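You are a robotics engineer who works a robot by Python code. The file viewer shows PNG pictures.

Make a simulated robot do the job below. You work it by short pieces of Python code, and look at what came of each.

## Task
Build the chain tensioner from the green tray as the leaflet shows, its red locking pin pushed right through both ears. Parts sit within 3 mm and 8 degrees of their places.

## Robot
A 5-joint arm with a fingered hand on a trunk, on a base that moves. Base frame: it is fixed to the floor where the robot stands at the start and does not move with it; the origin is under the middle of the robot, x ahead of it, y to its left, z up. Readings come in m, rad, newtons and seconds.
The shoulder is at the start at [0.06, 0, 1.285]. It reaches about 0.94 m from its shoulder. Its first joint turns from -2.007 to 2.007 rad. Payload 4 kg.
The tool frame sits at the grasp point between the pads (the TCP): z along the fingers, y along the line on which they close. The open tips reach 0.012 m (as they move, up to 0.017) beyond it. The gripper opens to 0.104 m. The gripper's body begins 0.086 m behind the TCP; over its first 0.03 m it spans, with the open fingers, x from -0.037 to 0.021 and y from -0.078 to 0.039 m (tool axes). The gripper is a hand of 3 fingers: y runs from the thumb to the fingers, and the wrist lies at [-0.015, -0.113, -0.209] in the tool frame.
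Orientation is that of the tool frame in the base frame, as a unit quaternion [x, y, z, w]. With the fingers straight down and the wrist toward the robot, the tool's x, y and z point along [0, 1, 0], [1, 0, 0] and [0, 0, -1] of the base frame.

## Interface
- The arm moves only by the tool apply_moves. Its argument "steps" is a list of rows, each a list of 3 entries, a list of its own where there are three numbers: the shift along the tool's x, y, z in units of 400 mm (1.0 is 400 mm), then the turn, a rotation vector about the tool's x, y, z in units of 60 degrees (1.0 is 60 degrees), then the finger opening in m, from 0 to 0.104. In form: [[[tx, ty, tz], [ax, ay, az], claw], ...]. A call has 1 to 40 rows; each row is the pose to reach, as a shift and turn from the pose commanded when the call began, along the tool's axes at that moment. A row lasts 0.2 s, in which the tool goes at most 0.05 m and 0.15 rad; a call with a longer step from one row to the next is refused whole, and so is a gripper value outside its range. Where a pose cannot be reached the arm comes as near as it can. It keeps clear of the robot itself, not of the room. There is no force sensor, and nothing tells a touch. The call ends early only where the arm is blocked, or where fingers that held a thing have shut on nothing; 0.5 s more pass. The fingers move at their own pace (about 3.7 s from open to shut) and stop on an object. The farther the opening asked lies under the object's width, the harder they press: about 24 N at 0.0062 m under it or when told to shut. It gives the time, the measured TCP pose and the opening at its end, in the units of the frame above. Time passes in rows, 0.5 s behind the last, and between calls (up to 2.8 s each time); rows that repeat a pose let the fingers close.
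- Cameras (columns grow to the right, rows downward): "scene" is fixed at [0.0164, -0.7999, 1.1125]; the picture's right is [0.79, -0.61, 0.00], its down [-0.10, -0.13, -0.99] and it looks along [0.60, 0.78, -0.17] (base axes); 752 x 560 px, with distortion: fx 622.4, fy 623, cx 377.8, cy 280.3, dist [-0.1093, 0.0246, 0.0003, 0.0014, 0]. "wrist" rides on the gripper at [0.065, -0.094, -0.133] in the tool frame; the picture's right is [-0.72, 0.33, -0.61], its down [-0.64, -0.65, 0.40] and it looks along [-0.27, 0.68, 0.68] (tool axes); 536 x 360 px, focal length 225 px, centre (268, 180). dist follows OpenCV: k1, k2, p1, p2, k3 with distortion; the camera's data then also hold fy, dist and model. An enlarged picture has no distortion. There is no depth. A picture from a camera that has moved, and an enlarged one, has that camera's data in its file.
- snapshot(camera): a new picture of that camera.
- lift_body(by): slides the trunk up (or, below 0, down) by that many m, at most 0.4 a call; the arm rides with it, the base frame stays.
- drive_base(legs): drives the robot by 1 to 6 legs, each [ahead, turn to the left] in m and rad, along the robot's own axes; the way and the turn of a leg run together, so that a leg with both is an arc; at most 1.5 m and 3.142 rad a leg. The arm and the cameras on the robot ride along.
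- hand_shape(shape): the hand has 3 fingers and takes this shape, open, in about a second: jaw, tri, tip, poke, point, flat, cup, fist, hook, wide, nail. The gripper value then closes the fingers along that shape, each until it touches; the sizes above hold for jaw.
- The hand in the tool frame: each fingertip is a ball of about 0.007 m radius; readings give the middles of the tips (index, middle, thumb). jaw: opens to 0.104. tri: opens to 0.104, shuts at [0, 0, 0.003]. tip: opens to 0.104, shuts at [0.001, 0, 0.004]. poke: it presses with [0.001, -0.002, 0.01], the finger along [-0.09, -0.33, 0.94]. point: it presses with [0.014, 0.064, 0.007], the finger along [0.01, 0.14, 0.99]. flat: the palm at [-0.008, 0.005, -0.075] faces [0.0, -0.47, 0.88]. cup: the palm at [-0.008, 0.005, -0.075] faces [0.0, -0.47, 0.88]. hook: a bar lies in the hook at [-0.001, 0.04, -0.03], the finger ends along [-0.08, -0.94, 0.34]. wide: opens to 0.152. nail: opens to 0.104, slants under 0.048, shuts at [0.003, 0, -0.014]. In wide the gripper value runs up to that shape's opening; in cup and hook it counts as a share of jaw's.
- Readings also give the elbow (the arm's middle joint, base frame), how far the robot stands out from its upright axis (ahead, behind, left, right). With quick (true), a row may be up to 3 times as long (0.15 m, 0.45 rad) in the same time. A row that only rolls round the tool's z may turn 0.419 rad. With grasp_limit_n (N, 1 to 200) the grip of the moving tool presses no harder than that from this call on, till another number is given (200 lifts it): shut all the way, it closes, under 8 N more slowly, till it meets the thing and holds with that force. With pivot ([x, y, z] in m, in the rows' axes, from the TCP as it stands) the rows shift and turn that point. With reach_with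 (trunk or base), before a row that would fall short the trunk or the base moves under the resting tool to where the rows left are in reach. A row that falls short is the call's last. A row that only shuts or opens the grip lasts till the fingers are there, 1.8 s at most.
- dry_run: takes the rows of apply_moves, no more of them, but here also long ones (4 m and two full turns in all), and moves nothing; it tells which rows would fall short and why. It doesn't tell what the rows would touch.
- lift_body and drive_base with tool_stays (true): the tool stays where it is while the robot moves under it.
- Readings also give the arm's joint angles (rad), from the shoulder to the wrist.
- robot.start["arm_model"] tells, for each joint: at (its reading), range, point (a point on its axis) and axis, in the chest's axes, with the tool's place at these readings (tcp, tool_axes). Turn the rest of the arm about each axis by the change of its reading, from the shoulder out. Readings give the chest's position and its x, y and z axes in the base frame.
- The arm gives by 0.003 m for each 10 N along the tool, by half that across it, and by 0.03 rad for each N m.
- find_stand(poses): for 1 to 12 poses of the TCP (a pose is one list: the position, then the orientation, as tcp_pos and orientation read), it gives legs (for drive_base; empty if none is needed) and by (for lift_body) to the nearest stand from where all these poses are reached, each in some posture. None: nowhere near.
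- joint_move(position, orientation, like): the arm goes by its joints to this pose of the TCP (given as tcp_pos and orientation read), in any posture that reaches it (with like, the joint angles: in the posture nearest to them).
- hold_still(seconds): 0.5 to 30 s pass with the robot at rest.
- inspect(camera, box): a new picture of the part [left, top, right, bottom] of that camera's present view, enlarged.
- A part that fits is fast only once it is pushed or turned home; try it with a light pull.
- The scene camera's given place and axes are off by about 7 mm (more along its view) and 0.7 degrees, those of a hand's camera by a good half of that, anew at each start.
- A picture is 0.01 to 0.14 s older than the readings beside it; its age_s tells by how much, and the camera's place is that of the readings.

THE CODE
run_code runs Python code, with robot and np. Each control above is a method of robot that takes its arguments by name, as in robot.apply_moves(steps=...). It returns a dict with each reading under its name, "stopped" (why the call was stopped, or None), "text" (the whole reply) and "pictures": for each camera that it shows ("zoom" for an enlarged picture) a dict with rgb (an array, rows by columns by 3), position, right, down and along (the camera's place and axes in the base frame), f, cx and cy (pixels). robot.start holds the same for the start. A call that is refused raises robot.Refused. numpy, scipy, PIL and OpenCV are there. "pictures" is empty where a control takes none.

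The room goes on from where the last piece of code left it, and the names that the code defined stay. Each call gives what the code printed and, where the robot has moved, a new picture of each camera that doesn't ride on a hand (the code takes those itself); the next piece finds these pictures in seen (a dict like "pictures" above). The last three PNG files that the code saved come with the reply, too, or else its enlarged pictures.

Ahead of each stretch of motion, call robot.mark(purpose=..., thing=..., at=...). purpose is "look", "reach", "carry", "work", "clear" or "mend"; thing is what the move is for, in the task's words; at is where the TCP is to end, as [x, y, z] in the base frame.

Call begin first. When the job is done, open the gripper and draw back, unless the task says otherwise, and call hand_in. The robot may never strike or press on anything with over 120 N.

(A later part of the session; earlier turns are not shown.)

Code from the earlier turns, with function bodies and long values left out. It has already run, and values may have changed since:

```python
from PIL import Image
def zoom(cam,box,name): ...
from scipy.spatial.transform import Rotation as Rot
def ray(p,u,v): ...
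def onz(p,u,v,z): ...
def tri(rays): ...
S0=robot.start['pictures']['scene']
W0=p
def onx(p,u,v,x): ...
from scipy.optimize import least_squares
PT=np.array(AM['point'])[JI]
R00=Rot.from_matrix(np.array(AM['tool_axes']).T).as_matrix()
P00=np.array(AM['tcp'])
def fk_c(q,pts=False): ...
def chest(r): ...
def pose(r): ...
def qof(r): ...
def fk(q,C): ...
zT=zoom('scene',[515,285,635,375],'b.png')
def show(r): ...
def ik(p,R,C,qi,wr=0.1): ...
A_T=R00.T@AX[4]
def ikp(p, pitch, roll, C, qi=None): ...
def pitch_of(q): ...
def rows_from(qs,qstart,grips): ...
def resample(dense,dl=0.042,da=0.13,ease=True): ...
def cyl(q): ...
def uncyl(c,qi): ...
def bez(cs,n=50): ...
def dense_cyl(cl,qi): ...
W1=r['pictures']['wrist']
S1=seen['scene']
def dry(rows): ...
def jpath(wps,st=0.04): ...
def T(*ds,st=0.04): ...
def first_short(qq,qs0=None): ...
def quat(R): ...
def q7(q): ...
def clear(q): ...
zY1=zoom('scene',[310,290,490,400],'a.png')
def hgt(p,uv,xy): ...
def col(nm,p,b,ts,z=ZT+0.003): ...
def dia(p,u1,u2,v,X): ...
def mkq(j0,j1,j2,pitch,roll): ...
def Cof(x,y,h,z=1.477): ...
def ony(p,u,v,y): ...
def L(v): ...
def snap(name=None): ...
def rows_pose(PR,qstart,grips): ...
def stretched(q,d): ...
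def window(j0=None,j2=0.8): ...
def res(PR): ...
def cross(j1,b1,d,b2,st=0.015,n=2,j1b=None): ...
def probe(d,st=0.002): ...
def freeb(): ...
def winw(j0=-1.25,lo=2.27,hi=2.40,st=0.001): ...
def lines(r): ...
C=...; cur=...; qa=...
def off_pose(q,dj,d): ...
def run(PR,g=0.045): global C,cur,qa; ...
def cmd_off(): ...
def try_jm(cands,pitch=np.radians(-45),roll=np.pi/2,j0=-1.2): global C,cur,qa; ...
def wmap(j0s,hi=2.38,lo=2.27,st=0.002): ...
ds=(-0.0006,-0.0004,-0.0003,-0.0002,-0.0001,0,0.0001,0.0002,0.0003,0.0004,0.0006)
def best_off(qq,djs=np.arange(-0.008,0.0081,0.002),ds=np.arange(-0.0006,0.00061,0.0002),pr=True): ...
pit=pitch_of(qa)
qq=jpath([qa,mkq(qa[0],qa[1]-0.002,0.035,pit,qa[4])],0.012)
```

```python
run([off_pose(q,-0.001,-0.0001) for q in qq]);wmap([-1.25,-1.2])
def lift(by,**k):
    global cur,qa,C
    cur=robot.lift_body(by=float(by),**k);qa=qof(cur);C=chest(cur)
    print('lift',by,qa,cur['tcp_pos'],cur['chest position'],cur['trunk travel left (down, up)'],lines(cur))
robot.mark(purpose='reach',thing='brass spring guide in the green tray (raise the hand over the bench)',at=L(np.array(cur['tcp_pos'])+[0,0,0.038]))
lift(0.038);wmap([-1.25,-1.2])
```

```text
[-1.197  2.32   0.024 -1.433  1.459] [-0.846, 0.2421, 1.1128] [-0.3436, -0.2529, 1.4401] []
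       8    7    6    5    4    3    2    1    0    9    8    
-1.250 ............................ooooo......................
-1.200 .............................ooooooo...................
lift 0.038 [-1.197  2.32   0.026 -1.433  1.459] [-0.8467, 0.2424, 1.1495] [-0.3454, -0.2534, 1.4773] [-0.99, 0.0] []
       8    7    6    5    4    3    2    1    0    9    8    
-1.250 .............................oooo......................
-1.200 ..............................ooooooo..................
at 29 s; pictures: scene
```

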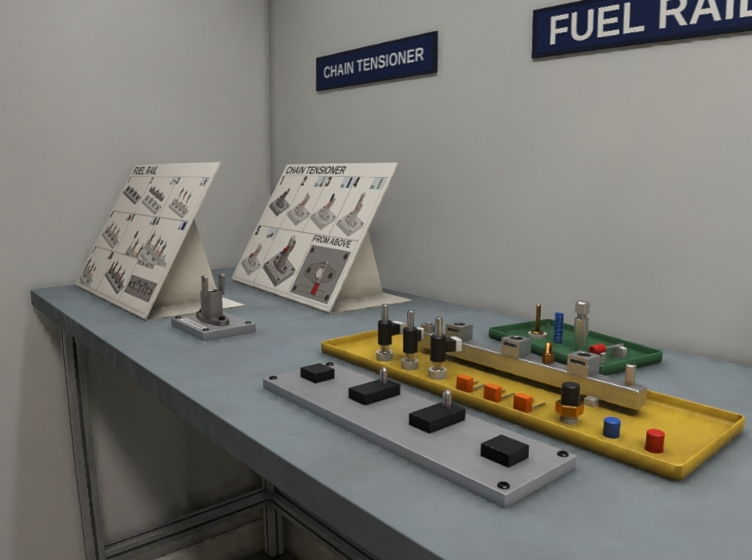

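```python
def drive(legs):
    global cur,qa,C
    t=cur['clock']
    cur=robot.drive_base(legs=[L(l) for l in legs]);qa=qof(cur);C=chest(cur)
    print('drive',cur['robot x, y, heading'],qa,cur['tcp_pos'],lines(cur),'dt',round(cur['clock']-t,1))
def after(legs,b=None):
    x,y,h=cur['robot x, y, heading'] if b is None else b
    for a,t in legs:
        k=np.sinc(t/2/np.pi);x+=a*k*np.cos(h+t/2);y+=a*k*np.sin(h+t/2);h+=t
    return np.array([x,y,h])
def tcp_after(legs):return L(fk(qa,Cof(*after(legs),C[0][2]))[0])
print('wrist',C[0]+C[1]@fk_c(qa,True)[2][3])
legs=[[0,-0.385-cur['robot x, y, heading'][2]]]
robot.mark(purpose='reach',thing='brass spring guide in the green tray',at=tcp_after(legs))
drive(legs)
OBS={}
OBS['v1']=dict(r=cur,w=snap('a.png'))
OBS['v1']['s']=zoom('scene',[0,100,120,300],'b.png')
qq=jpath([qa,mkq(qa[0],qa[1],qa[2],np.radians(18),np.pi/2)],0.05)
M=best_off(qq,djs=np.arange(-0.008,0.0081,0.004))
```

```text
wrist [-0.6896  0.146   0.9972]
drive [-0.3444, -0.2552, -0.398] [-1.197  2.323  0.019 -1.431  1.459] [0.159, 0.2374, 1.15] [] dt 4.1
-0.008 [20 20 20 20 20 20 20]
-0.004 [15 15 15 15 15 15 15]
0.000 [0 0 0 0 0 0 1]
0.004 [0 0 0 0 0 0 0]
0.008 [0 0 0 0 0 0 0]
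at 33 s; pictures: scene, a.png, b.png
```

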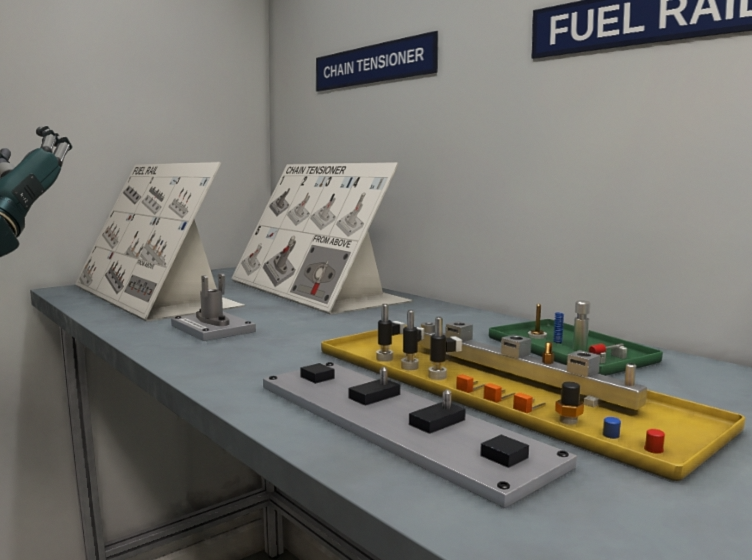

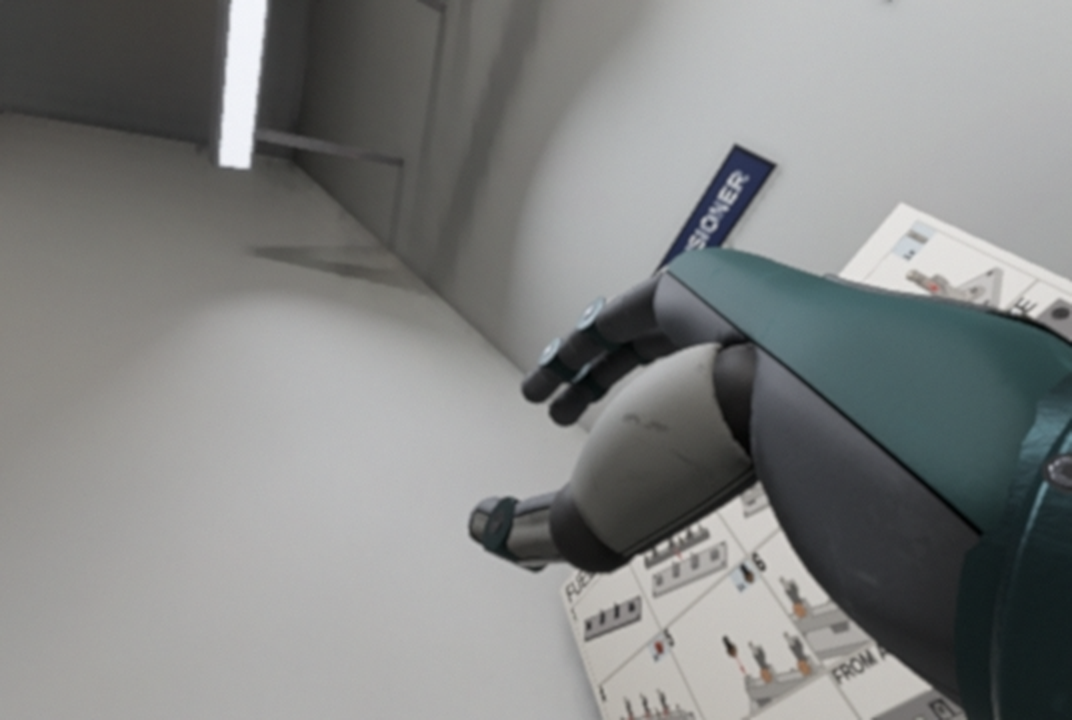

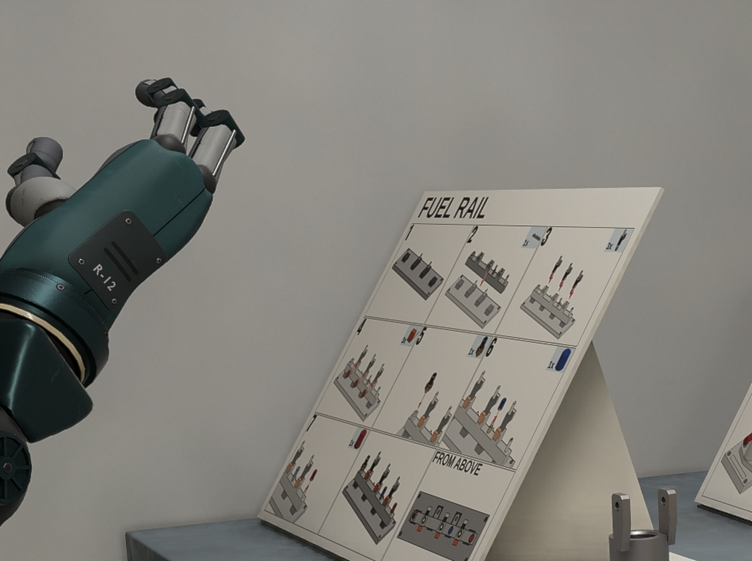

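```python
def zoomc(cam,uv,w,name=None):
    W_,H_=(752,560) if cam=='scene' else (536,360)
    h=w*H_/W_
    l=int(round(min(max(uv[0]-w/2,0),W_-w)));t=int(round(min(max(uv[1]-h/2,0),H_-h)))
    p=robot.inspect(camera=cam,box=[l,t,int(l+w),int(min(H_,t+round(h)))])['pictures']['zoom']
    if name:Image.fromarray(p['rgb']).save(name)
    return p
OBS['v1']['wz']=[zoomc('wrist',uv,90) for uv in [(450,105),(378,80),(285,297),(275,200),(245,258)]]
OBS['v1']['sz']=zoomc('scene',(45,150),110)
legs=[[0.41,0]]
robot.mark(purpose='reach',thing='brass spring guide in the green tray',at=tcp_after(legs))
drive(legs)
OBS['v2']=dict(r=cur,w=snap('a.png'))
OBS['v2']['s']=zoomc('scene',(320,230),300,'b.png')
print('wrist',C[0]+C[1]@fk_c(qa,True)[2][3])
```

```text
drive [0.0319, -0.4113, -0.395] [-1.199  2.32   0.024 -1.433  1.459] [0.5378, 0.0786, 1.1498] [] dt 2.4
wrist [ 0.4388 -0.0753  0.9961]
at 36 s; pictures: scene, a.png, b.png
```

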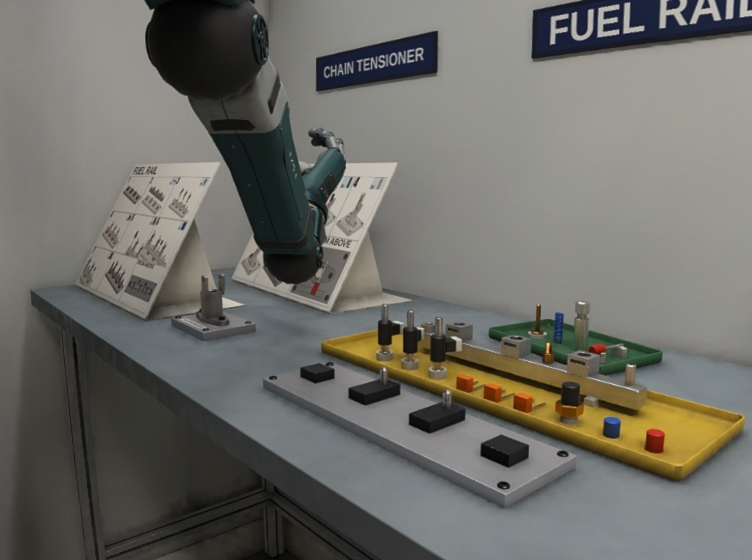

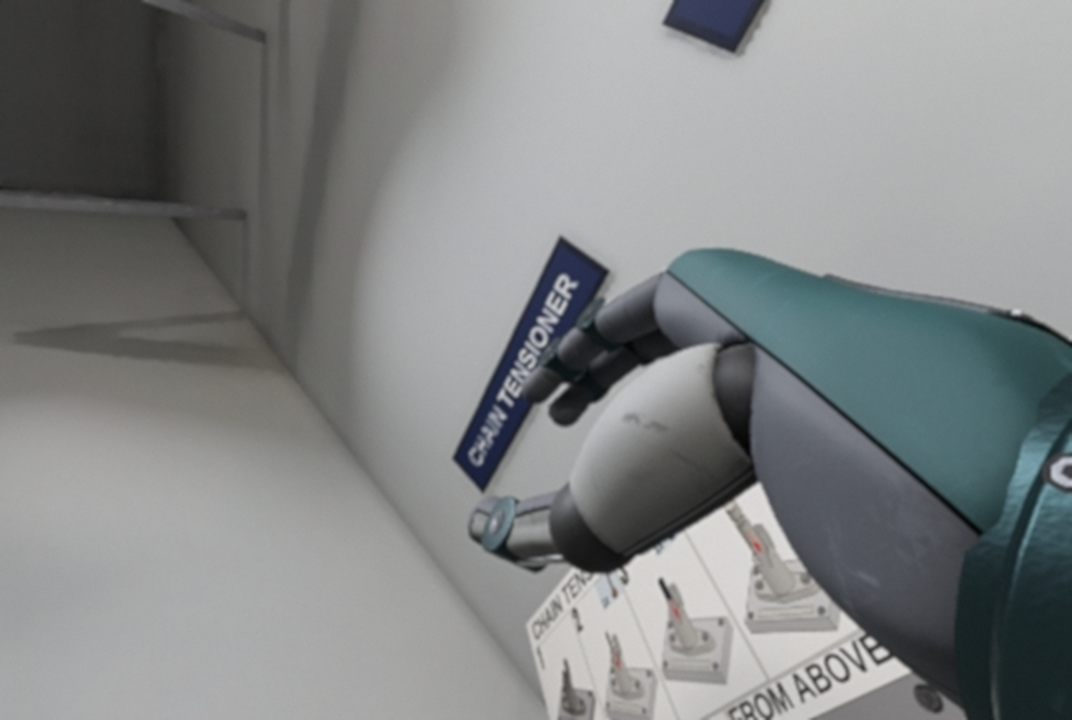

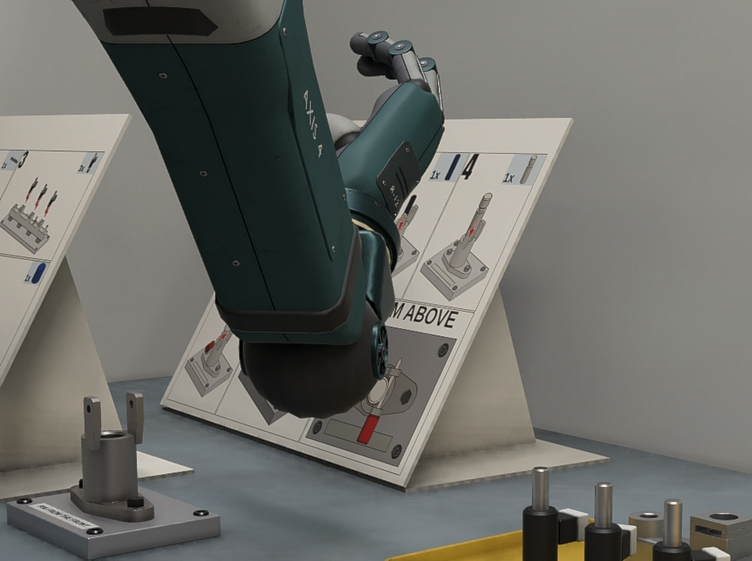

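```python
def proj(p,X):
    d=np.array(X)-p['position'];x,y=d@p['right']/(d@p['along']),d@p['down']/(d@p['along'])
    if p.get('dist') is not None:
        k1,k2,p1,p2,k3=p['dist'];r2=x*x+y*y;s=1+k1*r2+k2*r2*r2
        x,y=x*s+2*p1*x*y+p2*(r2+2*x*x),y*s+p1*(r2+2*y*y)+2*p2*x*y
    return np.array([p['cx']+p['f']*x,p['cy']+p.get('fy',p['f'])*y])
Wc=C[0]+C[1]@fk_c(qa,True)[2][3]
s=OBS['v2']['s'];print(proj(s,Wc),dia(s,243,386,346,Wc)/2,hgt(s,(314,417),Wc))
OBS['v2']['wz']=[zoomc('wrist',uv,90) for uv in [(292,127),(235,237),(350,25),(265,313)]]
SZ={}
for nm,uv in [('ctR',(437,52)),('ctL',(317,75)),('frL',(532,40)),('leafCT',(342,170)),('leafFR',(176,170))]:SZ[nm]=zoomc('scene',uv,126)
def sheet(ps,name,cols=2,sc=1):
    ims=[np.array(p['rgb'] if isinstance(p,dict) else p) for p in ps];h=max(i.shape[0] for i in ims);w=max(i.shape[1] for i in ims)
    rows_=(len(ims)+cols-1)//cols;o=np.zeros((h*rows_,w*cols,3),np.uint8)
    for k,i in enumerate(ims):o[k//cols*h:k//cols*h+i.shape[0],k%cols*w:k%cols*w+i.shape[1]]=i
    im=Image.fromarray(o)
    if sc!=1:im=im.resize((int(im.width*sc),int(im.height*sc)),Image.LANCZOS)
    im.save(name)
sheet(OBS['v1']['wz'],'a.png');sheet(OBS['v2']['wz'],'b.png');sheet([SZ[k] for k in ('ctR','ctL','frL','leafCT')],'c.png')
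print([p['rgb'].shape for p in OBS['v2']['wz']],[p['rgb'].shape for p in SZ.values()])
```

```text
[319.606  363.9631] 0.03873023256156916 0.9666842364040884
[(360, 536, 3), (360, 536, 3), (360, 536, 3), (360, 536, 3)] [(561, 752, 3), (561, 752, 3), (561, 752, 3), (561, 752, 3), (561, 752, 3)]
at 36 s; pictures: a.png, b.png, c.png
```

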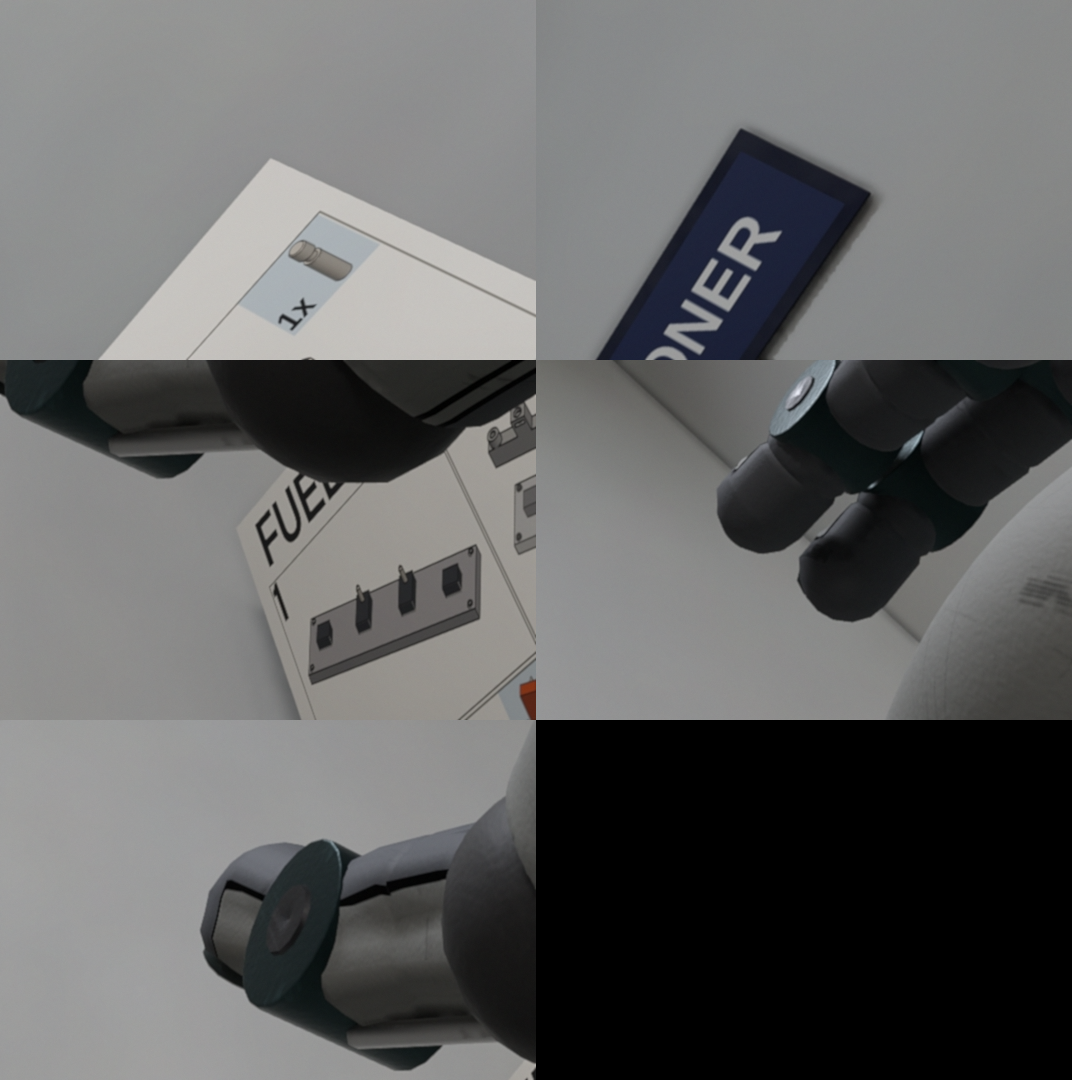

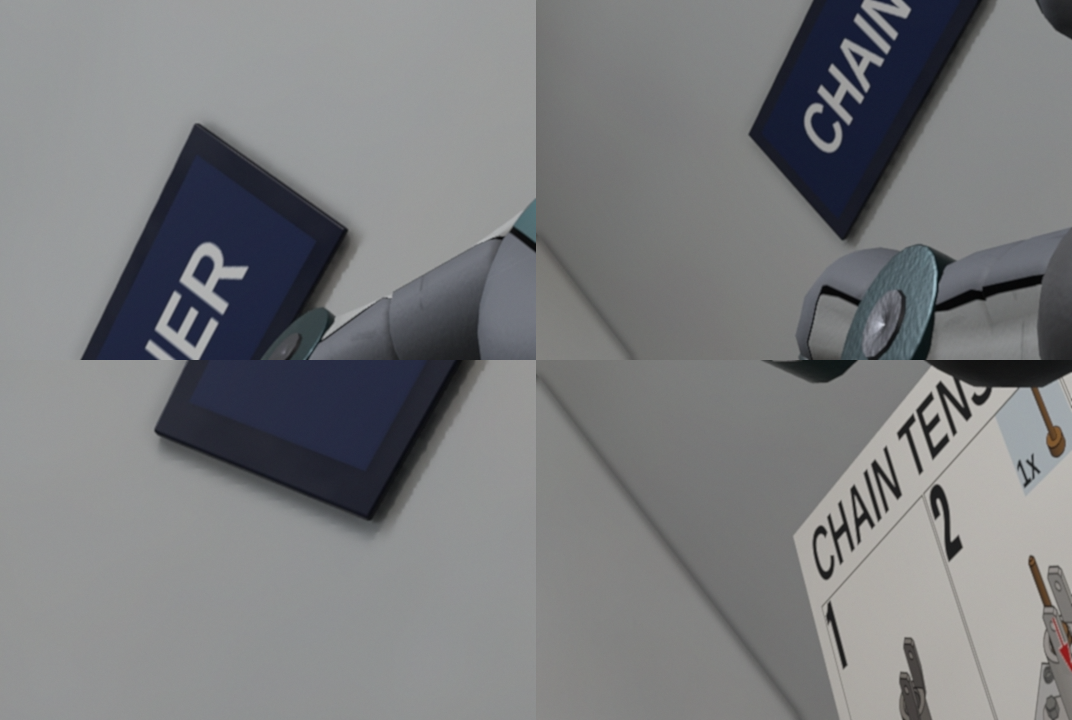

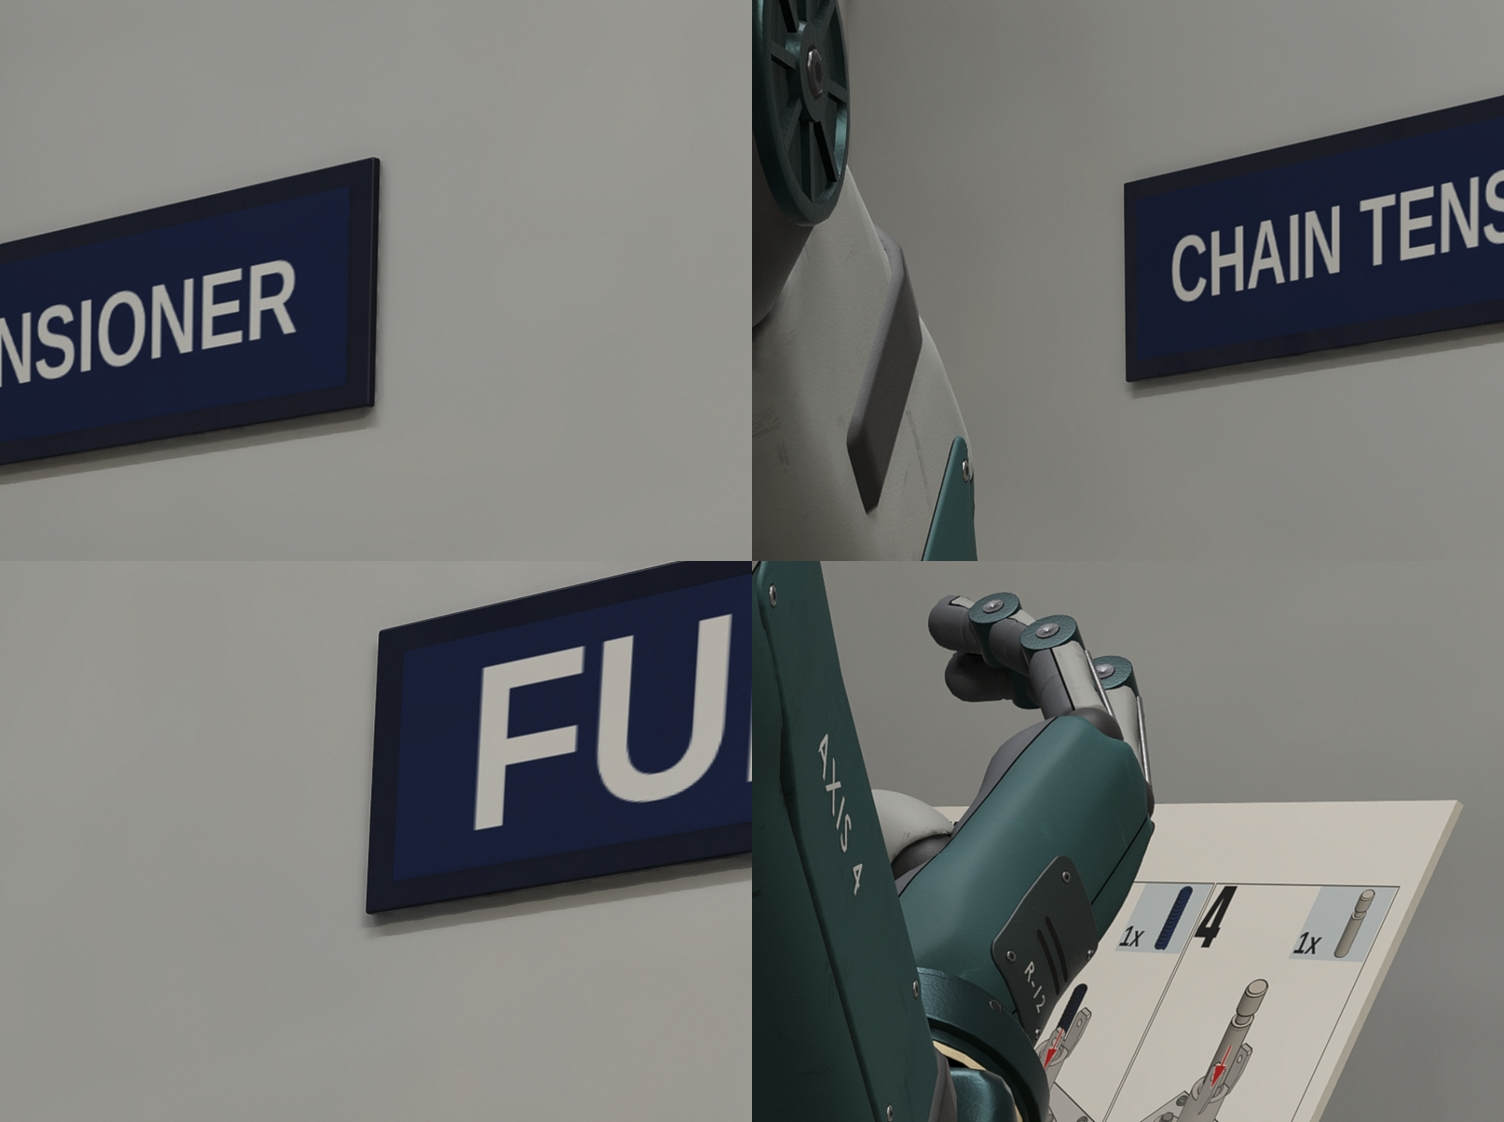

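```python
def camR(p):return Rot.from_matrix(np.array([p['right'],p['down'],p['along']]).T).as_matrix()
OBS['v0']=dict(r=robot.start,w=W0)
ms=[]
for k in ('v0','v1','v2'):
    p_,R_=pose(OBS[k]['r']);w=OBS[k]['w'];ms.append((R_.T@(w['position']-p_),R_.T@camR(w)));print(ms[-1][0],Rot.from_matrix(ms[-1][1]).as_rotvec())
MP=np.mean([m[0] for m in ms],0);MR=Rot.from_matrix([m[1] for m in ms]).mean().as_matrix()
OBS['v0b']=dict(r=None,w=W1)
def tool_nom(k):
    w=OBS[k]['w'];R=camR(w)@MR.T;return w['position']-R@MP,R
OB=[]   # (name or ('tool',view,xyz), view or 'S', unit dir in camera axes, sigma rad)
def ob(name,view,p,u,v,s=1.5):
    o,d=ray(p,u,v);OB.append((name,view,camR(p).T@d,s/p['f']))
SR0=camR(S0);SP0=np.array(S0['position'])
EX=lambda v:Rot.from_rotvec(v).as_matrix()
CAL=dict(s=np.zeros(6),m=np.zeros(6),v={},X={})
EXTRA=[]
def cam_of(view,c):
    if view=='S':return SP0+c['s'][:3],EX(c['s'][3:])@SR0
    p,R=tool_of(view,c);return p+R@(MP+c['m'][:3]),R@EX(c['m'][3:])@MR
def tool_of(view,c=None):
    c=CAL if c is None else c
    if 'nom' not in OBS[view]:OBS[view]['nom']=tool_nom(view)
    p,R=OBS[view]['nom'];d=c['v'].get(view,np.zeros(6));return p+d[:3],EX(d[3:])@R
def ba(pr=True):
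    views=sorted({o[1] for o in OB if o[1]!='S'}|{o[0][1] for o in OB if isinstance(o[0],tuple)})
    names=[n for n in dict.fromkeys(o[0] for o in OB if isinstance(o[0],str)) if len({o[1] for o in OB if isinstance(o[0],str) and o[0]==n})>1]
    use=[o for o in OB if isinstance(o[0],tuple) or o[0] in names]
    X0=[]
    for n in names:
        X0.append(tri([(cam_of(o[1],CAL)[0],cam_of(o[1],CAL)[1]@o[2]) for o in use if isinstance(o[0],str) and o[0]==n])[0])
    x0=np.r_[CAL['s'],CAL['m'],np.concatenate([CAL['v'].get(v,np.zeros(6)) for v in views]),np.concatenate(X0)]
    def un(x):
        k=12+6*len(views)
        return dict(s=x[:6],m=x[6:12],v={v:x[12+6*i:18+6*i] for i,v in enumerate(views)},X={n:x[k+3*i:k+3*i+3] for i,n in enumerate(names)})
    def f(x,det=False):
        c=un(x);cams={v:cam_of(v,c) for v in views+['S']};r=[]
        for n,v,d,s in use:
            if isinstance(n,tuple):
                p,R=tool_of(n[1],c);X=p+R@np.array(n[2])
            else:X=c['X'][n]
            e=cams[v][1].T@(X-cams[v][0]);r.append((e[:2]/e[2]-d[:2]/d[2])/s)
        if det:return r
        r+=[c['s']/np.r_[[0.006]*3,[0.009]*3],c['m']/np.r_[[0.003]*3,[0.005]*3]]+[d/np.r_[[0.0007]*3,[0.002]*3] for d in c['v'].values()]
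        r+=[np.atleast_1d(g(c)) for g in EXTRA]
        return np.concatenate(r)
    s=least_squares(f,x0,x_scale=0.001,loss='soft_l1',f_scale=2.0);CAL.update(un(s.x))
    print('scene',CAL['s'],'mount',CAL['m'],'cost',round(s.cost,1),'n',len(use))
    for o,r in zip(use,f(s.x,True)):
        if np.abs(r).max()>2.5:print('  res',o[0],o[1],r)
    if pr:
        for v in views:print(v,CAL['v'][v])
def fix(p,view):
    o,R=cam_of(view,CAL);q=dict(p);q.update(position=o,right=R[:,0],down=R[:,1],along=R[:,2]);return q
a,b=OBS['v1']['wz'],OBS['v2']['wz']
ob('CTtr','v1',a[0],270.5,158.5);ob('CTtr','S',SZ['leafCT'],1456-752,800-561)
ob('CTin','v1',a[0],320,212);ob('CTin','S',SZ['leafCT'],1399-752,886-561)
ob('sTR','v1',a[1],740-536,129);ob('sBR','v1',a[1],870-536,194);ob('sTR','v2',b[0],195.5,124.5);ob('sBR','v2',b[0],344,232)
ob('sTR','S',SZ['ctR'],375,157);ob('sBR','S',SZ['ctR'],370,405)
ob('sTL','v2',b[1],749-536,134);ob('sBL','v2',b[1],843-536,239);ob('sTL','S',SZ['ctL'],1124-752,184);ob('sBL','S',SZ['ctL'],1126-752,381)
ob('fTL','v2',b[2],155,432-360,2);ob('fBL','v2',b[2],371,517-360,2);ob('fTL','S',SZ['frL'],380,631-561);ob('fBL','S',SZ['frL'],366,913-561)
ob('CTtl','v2',b[3],793-536,535-360);ob('CTtl','S',S1,287,164.5,0.8)
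ob('FRtl','v1',a[2],237,527-360);ob('FRtl','S',OBS['v1']['s'],424,191.5,1.2)
ob('FRtr','S',OBS['v1']['s'],660,187,1.2);ob('FRtr','v0b',W1,369.5,91,0.8)
ob('tc','S',OBS['v1']['s'],126,532);ob('tc','v0b',W1,168,41.5,0.8)
ft=OBS['v1']['r']['fingertips']
ob(('tool','v1',tuple(ft[0])),'v1',a[3],762-536,508-360,3);ob(('tool','v1',tuple(ft[1])),'v1',a[3],846-536,576-360,3);ob(('tool','v1',tuple(ft[2])),'v1',a[4],264,906-720,8)
ob(('tool','v2',tuple(ft[0])),'S',SZ['leafCT'],953-752,622-561,3);ob(('tool','v2',tuple(ft[1])),'S',SZ['leafCT'],970-752,677-561,3)
WT=tuple(R00.T@(PT[3]-P00))
ob(('tool','v2',WT),'S',OBS['v2']['s'],314,346,2.5)
ob(('tool','v1',tuple(ft[2])),'S',OBS['v1']['s'],46,153,3)
ba()
print(CAL['X'])
sc=fix(OBS['v2']['s'],'S');print('wrist bottom',hgt(sc,(314,417),Wc))
for ZT in (CAL['X']['tc'][2],0.86,0.865):
    col('inj1',fix(zY1,'S'),(311,336),[(313,112)],ZT+.003);col('inj3',fix(zY1,'S'),(530,412),[(536,167)],ZT+.003);col('guide',fix(zT,'S'),(137,314),[(146,120)],ZT+.003)
```

```text
[ 0.0644 -0.0932 -0.1332] [-0.6787  0.8346  2.3462]
[ 0.0642 -0.0938 -0.1312] [-0.6792  0.836   2.3433]
[ 0.0651 -0.094  -0.1321] [-0.6783  0.8351  2.3459]
scene [ 0.009  -0.0006 -0.0039 -0.0082 -0.0014  0.0074] mount [ 0.0008  0.0002 -0.0014  0.0027  0.0004 -0.0001] cost 9.5 n 33
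  res ('tool', 'v1', (-0.0011, -0.0306, 0.0031)) v1 [0.9403 2.5316]
v0b [ 0.0001 -0.     -0.0001  0.0001  0.0008 -0.0002]
v1 [-0.0001  0.0003  0.0002  0.0002 -0.0011  0.002 ]
v2 [-0.0001 -0.0003 -0.0001 -0.0003  0.0008 -0.0021]
{'CTtr': array([0.7613, 0.1019, 1.1248]), 'CTin': array([0.746 , 0.111 , 1.0981]), 'sTR': array([0.8752, 0.1237, 1.3813]), 'sBR': array([0.8754, 0.1239, 1.3014]), 'sTL': array([0.8499, 0.5271, 1.3811]), 'sBL': array([0.8494, 0.5261, 1.3012]), 'fTL': array([ 0.8878, -0.0993,  1.3808]), 'fBL': array([ 0.8868, -0.0999,  1.3007]), 'CTtl': array([0.7773, 0.5445, 1.1245]), 'FRtl': array([0.4461, 0.6678, 1.124 ]), 'FRtr': array([0.4756, 0.2485, 1.1248]), 'tc': array([0.2057, 0.6774, 0.858 ])}
wrist bottom 0.9579524666005754
inj1 [ 0.5217 -0.1694  0.861 ] [np.float64(0.9349)]
inj3 [ 0.5273 -0.2669  0.861 ] [np.float64(0.935)]
guide [ 0.782  -0.2182  0.861 ] [np.float64(0.9112)]
inj1 [ 0.5177 -0.1745  0.863 ] [np.float64(0.9363)]
inj3 [ 0.5232 -0.2712  0.863 ] [np.float64(0.9364)]
guide [ 0.776  -0.2228  0.863 ] [np.float64(0.9127)]
inj1 [ 0.5077 -0.1872  0.868 ] [np.float64(0.9398)]
inj3 [ 0.5131 -0.282   0.868 ] [np.float64(0.9399)]
guide [ 0.7607 -0.2346  0.868 ] [np.float64(0.9167)]
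at 36 s; pictures: none, as the robot has not moved
```

```python
ZT=0.858
def roll_level(p):
    return float(np.arccos(np.clip(A_T[1]/A_T[2]*np.tan(p),-1,1)))
zTc=fix(zT,'S')
G=col('guide',zTc,(137,314),[(146,120)],ZT+.003);SP=col('spring',zTc,(265,354),[(272,177)],ZT+.003);PL=col('plunger',zTc,(403,398),[(413,207),(417,172),(420,103)],ZT+.003)
qg=mkq(qa[0],qa[1],qa[2],np.radians(23),roll_level(np.radians(23)));pg,Rg=fk_c(qg);print(pg,Rg,np.hypot(*pg[:2]))
B=np.array(cur['robot x, y, heading']);dv=PL[:2]-B[:2];print(np.hypot(*dv))
h=np.arctan2(dv[1],dv[0])-np.arctan2(pg[1],pg[0]);print(h)
robot.mark(purpose='reach',thing='plunger',at=L([PL[0],PL[1],0.90]))
drive([[0,h-B[2]]])
qq=jpath([qa,mkq(qa[0],qa[1],qa[2],np.radians(3),roll_level(np.radians(8)))],0.05)
M=best_off(qq,djs=np.arange(-0.008,0.0121,0.004))
```

```text
guide [ 0.7821 -0.2181  0.861 ] [np.float64(0.9111)]
spring [ 0.7771 -0.2605  0.861 ] [np.float64(0.9051)]
plunger [ 0.7716 -0.3032  0.861 ] [np.float64(0.9067), np.float64(0.9151), np.float64(0.9313)]
[ 0.2863  0.6854 -0.5685] [[-0.1635  0.9425 -0.2915]
 [ 0.4611  0.3342  0.822 ]
 [ 0.8722 -0.0001 -0.4892]] 0.7427986127493921
0.7475112191136882
-1.0300352598614277
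drive [0.0334, -0.4101, -1.02] [-1.201  2.323  0.019 -1.431  1.457] [0.7287, -0.3049, 1.1503] [] dt 2.3
-0.008 [15 15 15 15 15 15 15]
-0.004 [13 12 12 12 12 14 14]
0.000 [0 0 0 0 0 0 1]
0.004 [0 0 0 0 0 0 0]
0.008 [0 0 0 0 0 0 0]
0.012 [14 14 14 14 14 14 14]
at 38 s; pictures: scene
```

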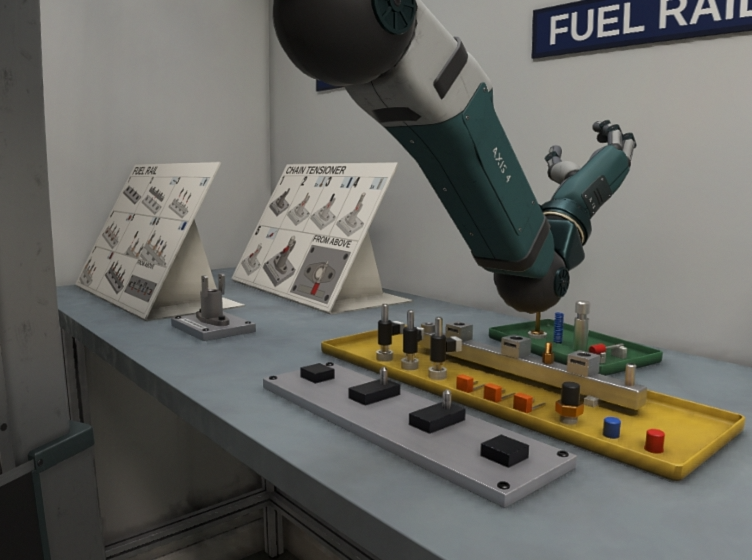

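```python
OBS['v3']=dict(r=cur,w=snap());OBS['v3']['s']=zoomc('scene',(590,150),126);OBS['v3']['s2']=zoomc('scene',(530,280),126)
run([off_pose(q,0.001,0) for q in qq])
OBS['v4']=dict(r=cur,w=snap('a.png'))
sheet([OBS['v3']['s'],OBS['v3']['s2']],'b.png')
```

```text
[-1.201  2.318  0.031 -1.309  1.461] [0.7461, -0.3006, 1.1255] [0.0333, -0.4119, 1.4771] ["stopped in row 5: the arm was blocked (arm near the robot's body); the commanded pose is now the measured one"]
at 39 s; pictures: scene, a.png, b.png
```

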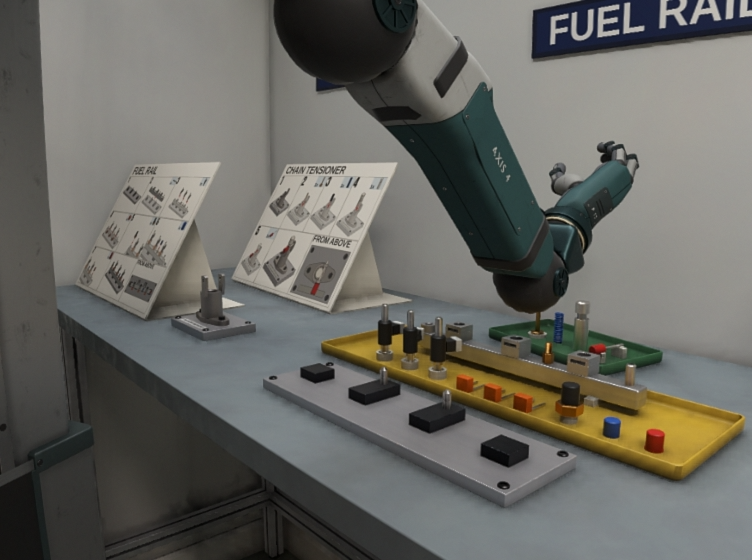

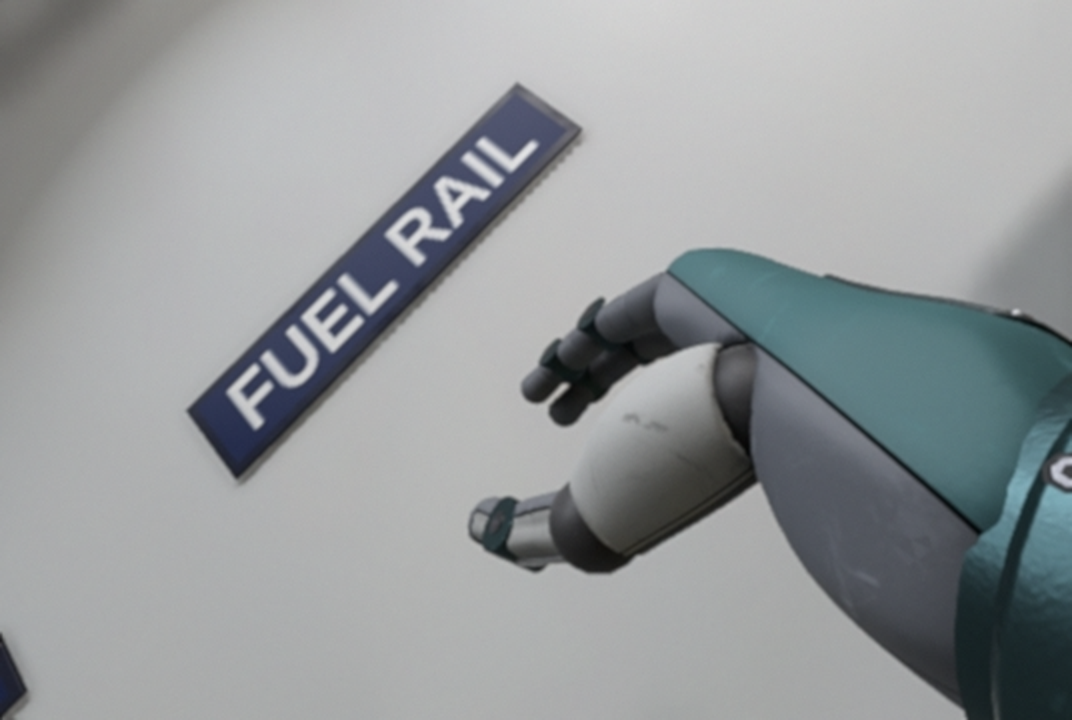

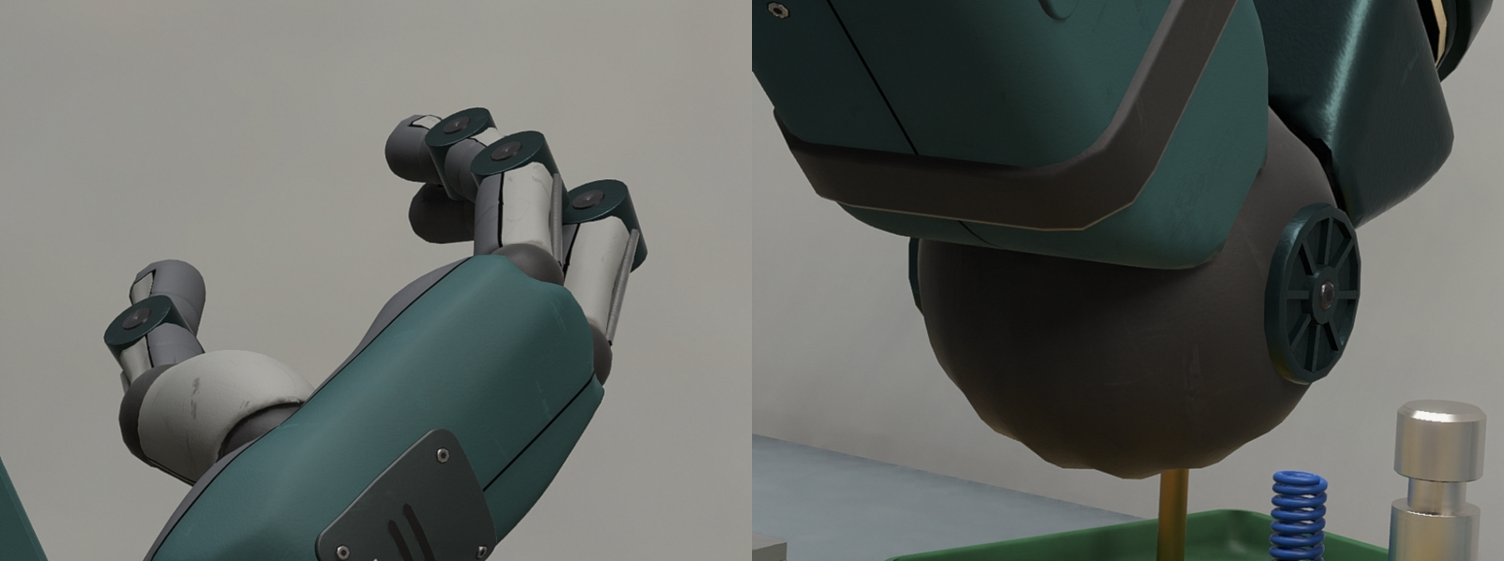

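```python
qq=jpath([qa,mkq(qa[0],qa[1],qa[2],np.radians(3),roll_level(np.radians(8)))],0.05)
M=best_off(qq,djs=np.arange(-0.012,0.0121,0.002),ds=np.arange(-0.0006,0.00121,0.0002))
wmap([-1.25,-1.2,-1.19,-1.18],hi=2.34,lo=2.29,st=0.001)
```

```text
-0.012 [12 12 12 12 12 12 12 12 12 12]
-0.010 [12 12 12 12 12 12 12 12 12 12]
-0.008 [12 12 12 12 12 12 12 12 12 12]
-0.006 [12 12 12 12 12 12 12 12 12 12]
-0.004 [ 8  8  8 10 10 10 12 12 12 12]
-0.002 [ 0  0  0  0  4  6 11 12 12 12]
0.000 [ 0  0  0  0  0  4  8 12 12 12]
0.002 [ 0  0  0  0  0  1  6 10 12 12]
0.004 [ 8  8  9  8  5  2  4  8 12 12]
0.006 [11 12 12 12 12 12  7  6 11 12]
0.008 [12 12 12 12 12 12 12  3  8 12]
0.010 [12 12 12 12 12 12 12  1  5 10]
0.012 [12 12 12 12 12 12 12 12  3  7]
       4         3         2         1         0         
-1.250 ......................o...........................
-1.200 ......................oooooooo....................
-1.190 ......................oooooooooo..................
-1.180 .......................ooo........................
at 39 s; pictures: scene
```

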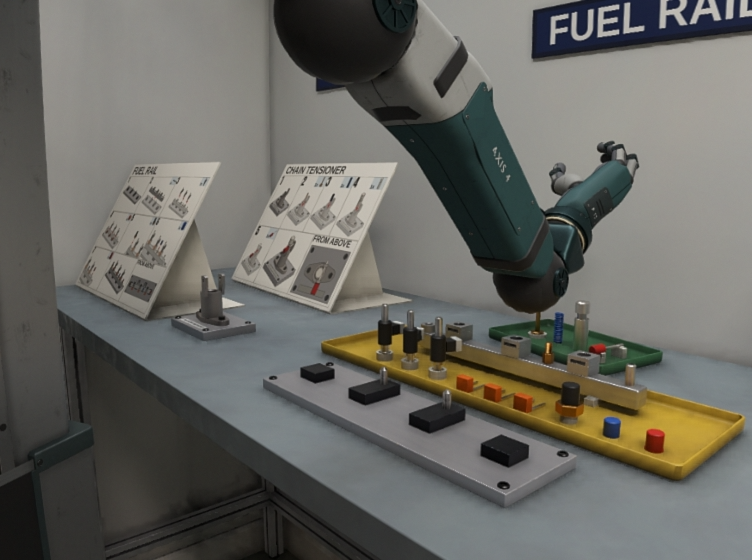

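```python
for k in range(4):
    p=pitch_of(qa)+0.05
    q=mkq(qa[0],qa[1],qa[2],p,qa[4])
    run([off_pose(q,0.002,-0.0002)]);print('   ',winw(-1.2,2.29,2.36),freeb())
```

```text
[-1.201  2.309  0.045 -1.316  1.461] [0.7463, -0.3023, 1.1255] [0.0338, -0.4118, 1.4771] ["stopped in row 1: the arm was blocked (arm near the robot's body); the commanded pose is now the measured one"]
    (np.float64(2.31), np.float64(2.317)) 1.7928
[-1.201  2.311  0.047 -1.269  1.463] [0.751, -0.3, 1.1167] [0.0334, -0.4119, 1.4771] []
    (np.float64(2.311), np.float64(2.319)) 1.7923
[-1.201  2.306  0.066 -1.237  1.461] [0.7558, -0.3006, 1.1033] [0.0343, -0.4117, 1.4771] []
    (np.float64(2.322), np.float64(2.334)) 1.7962
[-1.201  2.299  0.08  -1.244  1.461] [0.7558, -0.3005, 1.1028] [0.0339, -0.4118, 1.4771] ["stopped in row 1: the arm was blocked (arm near the robot's body); the commanded pose is now the measured one"]
    (np.float64(2.306), np.float64(2.319)) 1.8519
at 42 s; pictures: scene
```

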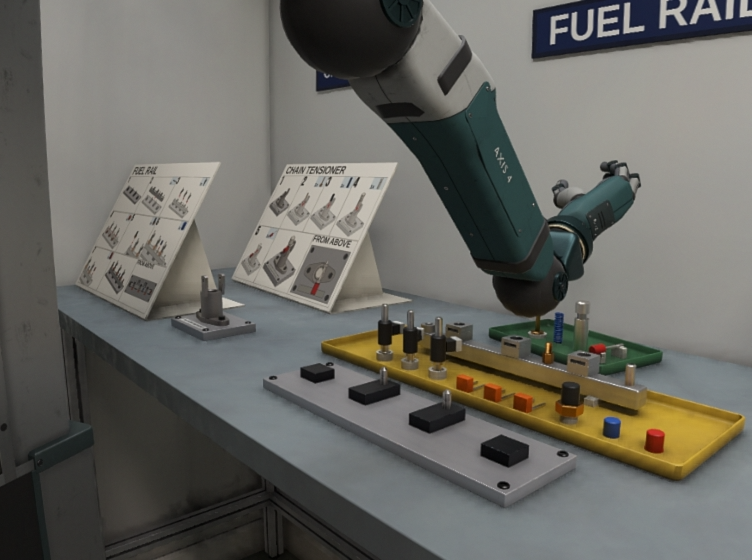

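```python
def bigmap(j0s,st=0.01):
    j1s=np.arange(2.40,1.75,-st)
    print('      ',''.join(str(round(j*10)%10) if round(j*1000)%100==0 else ' ' for j in j1s))
    for j0 in j0s:
        print('%.3f'%j0,''.join({'O':'O','o':'o'}.get(clear(np.array([j0,j1,1.2,-1.2,1.461])),'.') for j1 in j1s))
bigmap([-1.6,-1.4,-1.3,-1.25,-1.2,-1.15,-1.1,-1.0,-0.65])
wmap([-1.4,-1.3,-1.25,-1.22,-1.2,-1.19,-1.18],hi=2.34,lo=2.27,st=0.001)
print(cmd_off())
```

```text
4         3         2         1         0         9         8    
-1.600 .....................................................oooooooooooo
-1.400 ......................................................ooooooooooo
-1.300 .......................................................oooooooooo
-1.250 .......................................................oooooooooo
-1.200 .........o..............................................ooooooooo
-1.150 .........................................................oooooooo
-1.100 ..........................................................ooooooo
-1.000 ....................................................ooooooooooooo
-0.650 ...................................oooooooooooooooooooooooooooooo
       4         3         2         1         0         9         8         
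-1.400 ......................................................................
-1.300 ......................................................................
-1.250 .....................oooo.............................................
-1.220 .....................oooooooooo.......................................
-1.200 .....................oooooooooooooo...................................
-1.190 .....................oooooooooooooooo.................................
-1.180 .....................oooo.............................................
[-0.0012 -0.0002  0.0019]
at 42 s; pictures: scene
```

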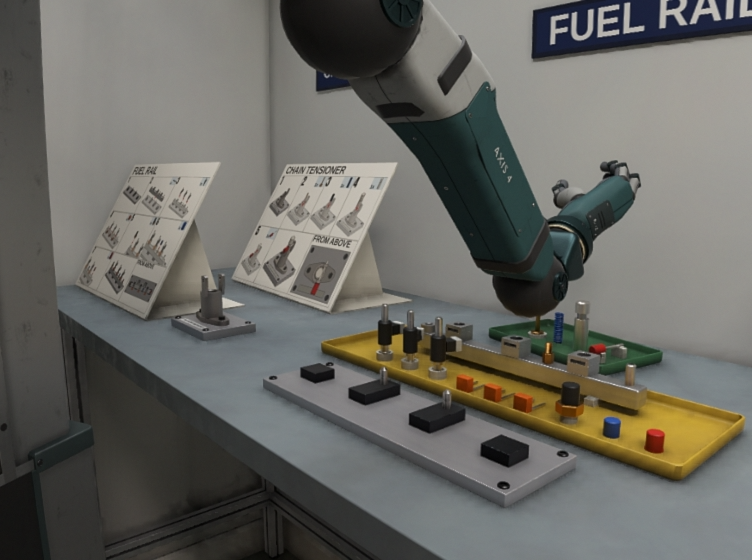

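```python
def ramp(qq,dj,d,n=4):
    return [off_pose(q,dj*min(1,(i+1)/n),d*min(1,(i+1)/n)) for i,q in enumerate(qq)]
def omap(qq,djs,ds,n=4):
    print('      ',np.round(np.array(ds)*1000,1))
    M=np.array([[len(res(ramp(qq,dj,d,n))) for d in ds] for dj in djs])
    for dj,m in zip(djs,M):print('%6.3f'%dj,m)
    return M
p0=pitch_of(qa)
q1=mkq(-1.197,qa[1],0.035,p0+0.1,qa[4]);q2=mkq(-1.197,qa[1],0.035,np.radians(3),qa[4])
qq=[qa+(q1-qa)*t for t in np.linspace(0,1,9)[1:]]+jpath([q1,q2],0.025)
M=omap(qq,np.arange(-0.002,0.0221,0.002),np.arange(-0.0008,0.00061,0.0002),8)
```

```text
[-0.8 -0.6 -0.4 -0.2 -0.   0.2  0.4  0.6]
-0.002 [19 19 19 20 21 22 22 22]
 0.000 [19 19 19 20 21 22 22 23]
 0.002 [18 18 18 18 19 20 22 22]
 0.004 [17 17 17 17 19 20 22 22]
 0.006 [17 17 17 17 17 18 20 22]
 0.008 [16 16 16 16 16 17 18 19]
 0.010 [0 0 0 0 0 0 2 7]
 0.012 [0 0 0 0 0 0 0 5]
 0.014 [0 0 0 0 0 0 0 1]
 0.016 [0 0 0 0 0 0 0 1]
 0.018 [0 0 0 0 0 0 0 0]
 0.020 [0 0 0 0 0 0 0 0]
 0.022 [0 0 0 0 0 0 0 0]
at 42 s; pictures: scene
```

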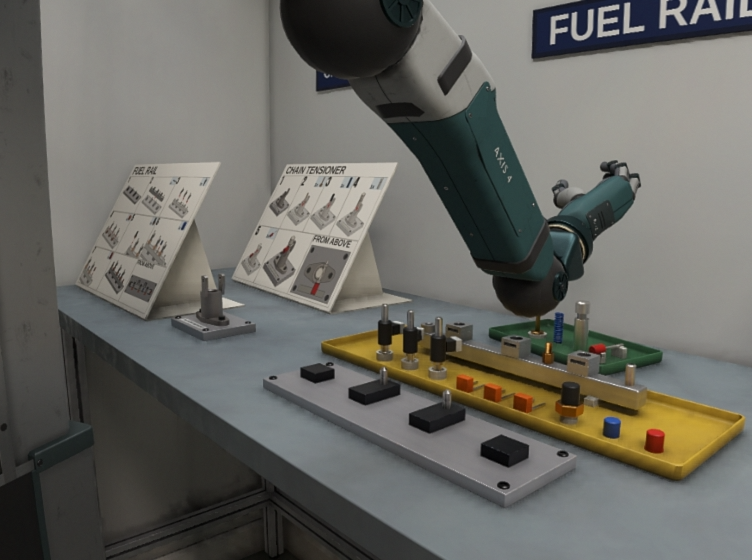

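```python
robot.mark(purpose='reach',thing='plunger',at=L([PL[0],PL[1],0.90]))
run(ramp(qq,0.014,0.0,8));print(winw(-1.2,2.29,2.34),freeb())
```

```text
[-1.201  2.297  0.08  -1.244  1.461] [0.7559, -0.3004, 1.1029] [0.034, -0.4117, 1.4771] ["out of reach, approached as far as the arm can: row 1 (row 1: the arm would meet the robot's body; short by 0.003 m and 0.017 rad)"]
(np.float64(2.304), np.float64(2.317)) 1.8523
at 42 s; pictures: scene
```

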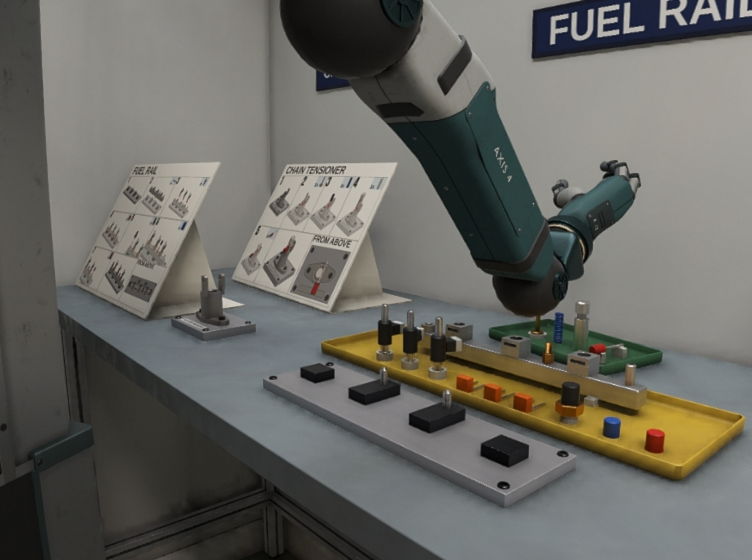

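```python
def recenter(j1=2.312):
    dj=j1-qa[1];return mkq(qa[0],j1,qa[2]-dj/0.511,pitch_of(qa),qa[4])
run([fk_c(recenter(2.313))]);print(winw(-1.2,2.29,2.34),freeb())
```

```text
[-1.199  2.311  0.052 -1.232  1.461] [0.755, -0.3002, 1.104] [0.0338, -0.4118, 1.4771] []
(np.float64(2.311), np.float64(2.319)) 1.7952
at 43 s; pictures: scene
```

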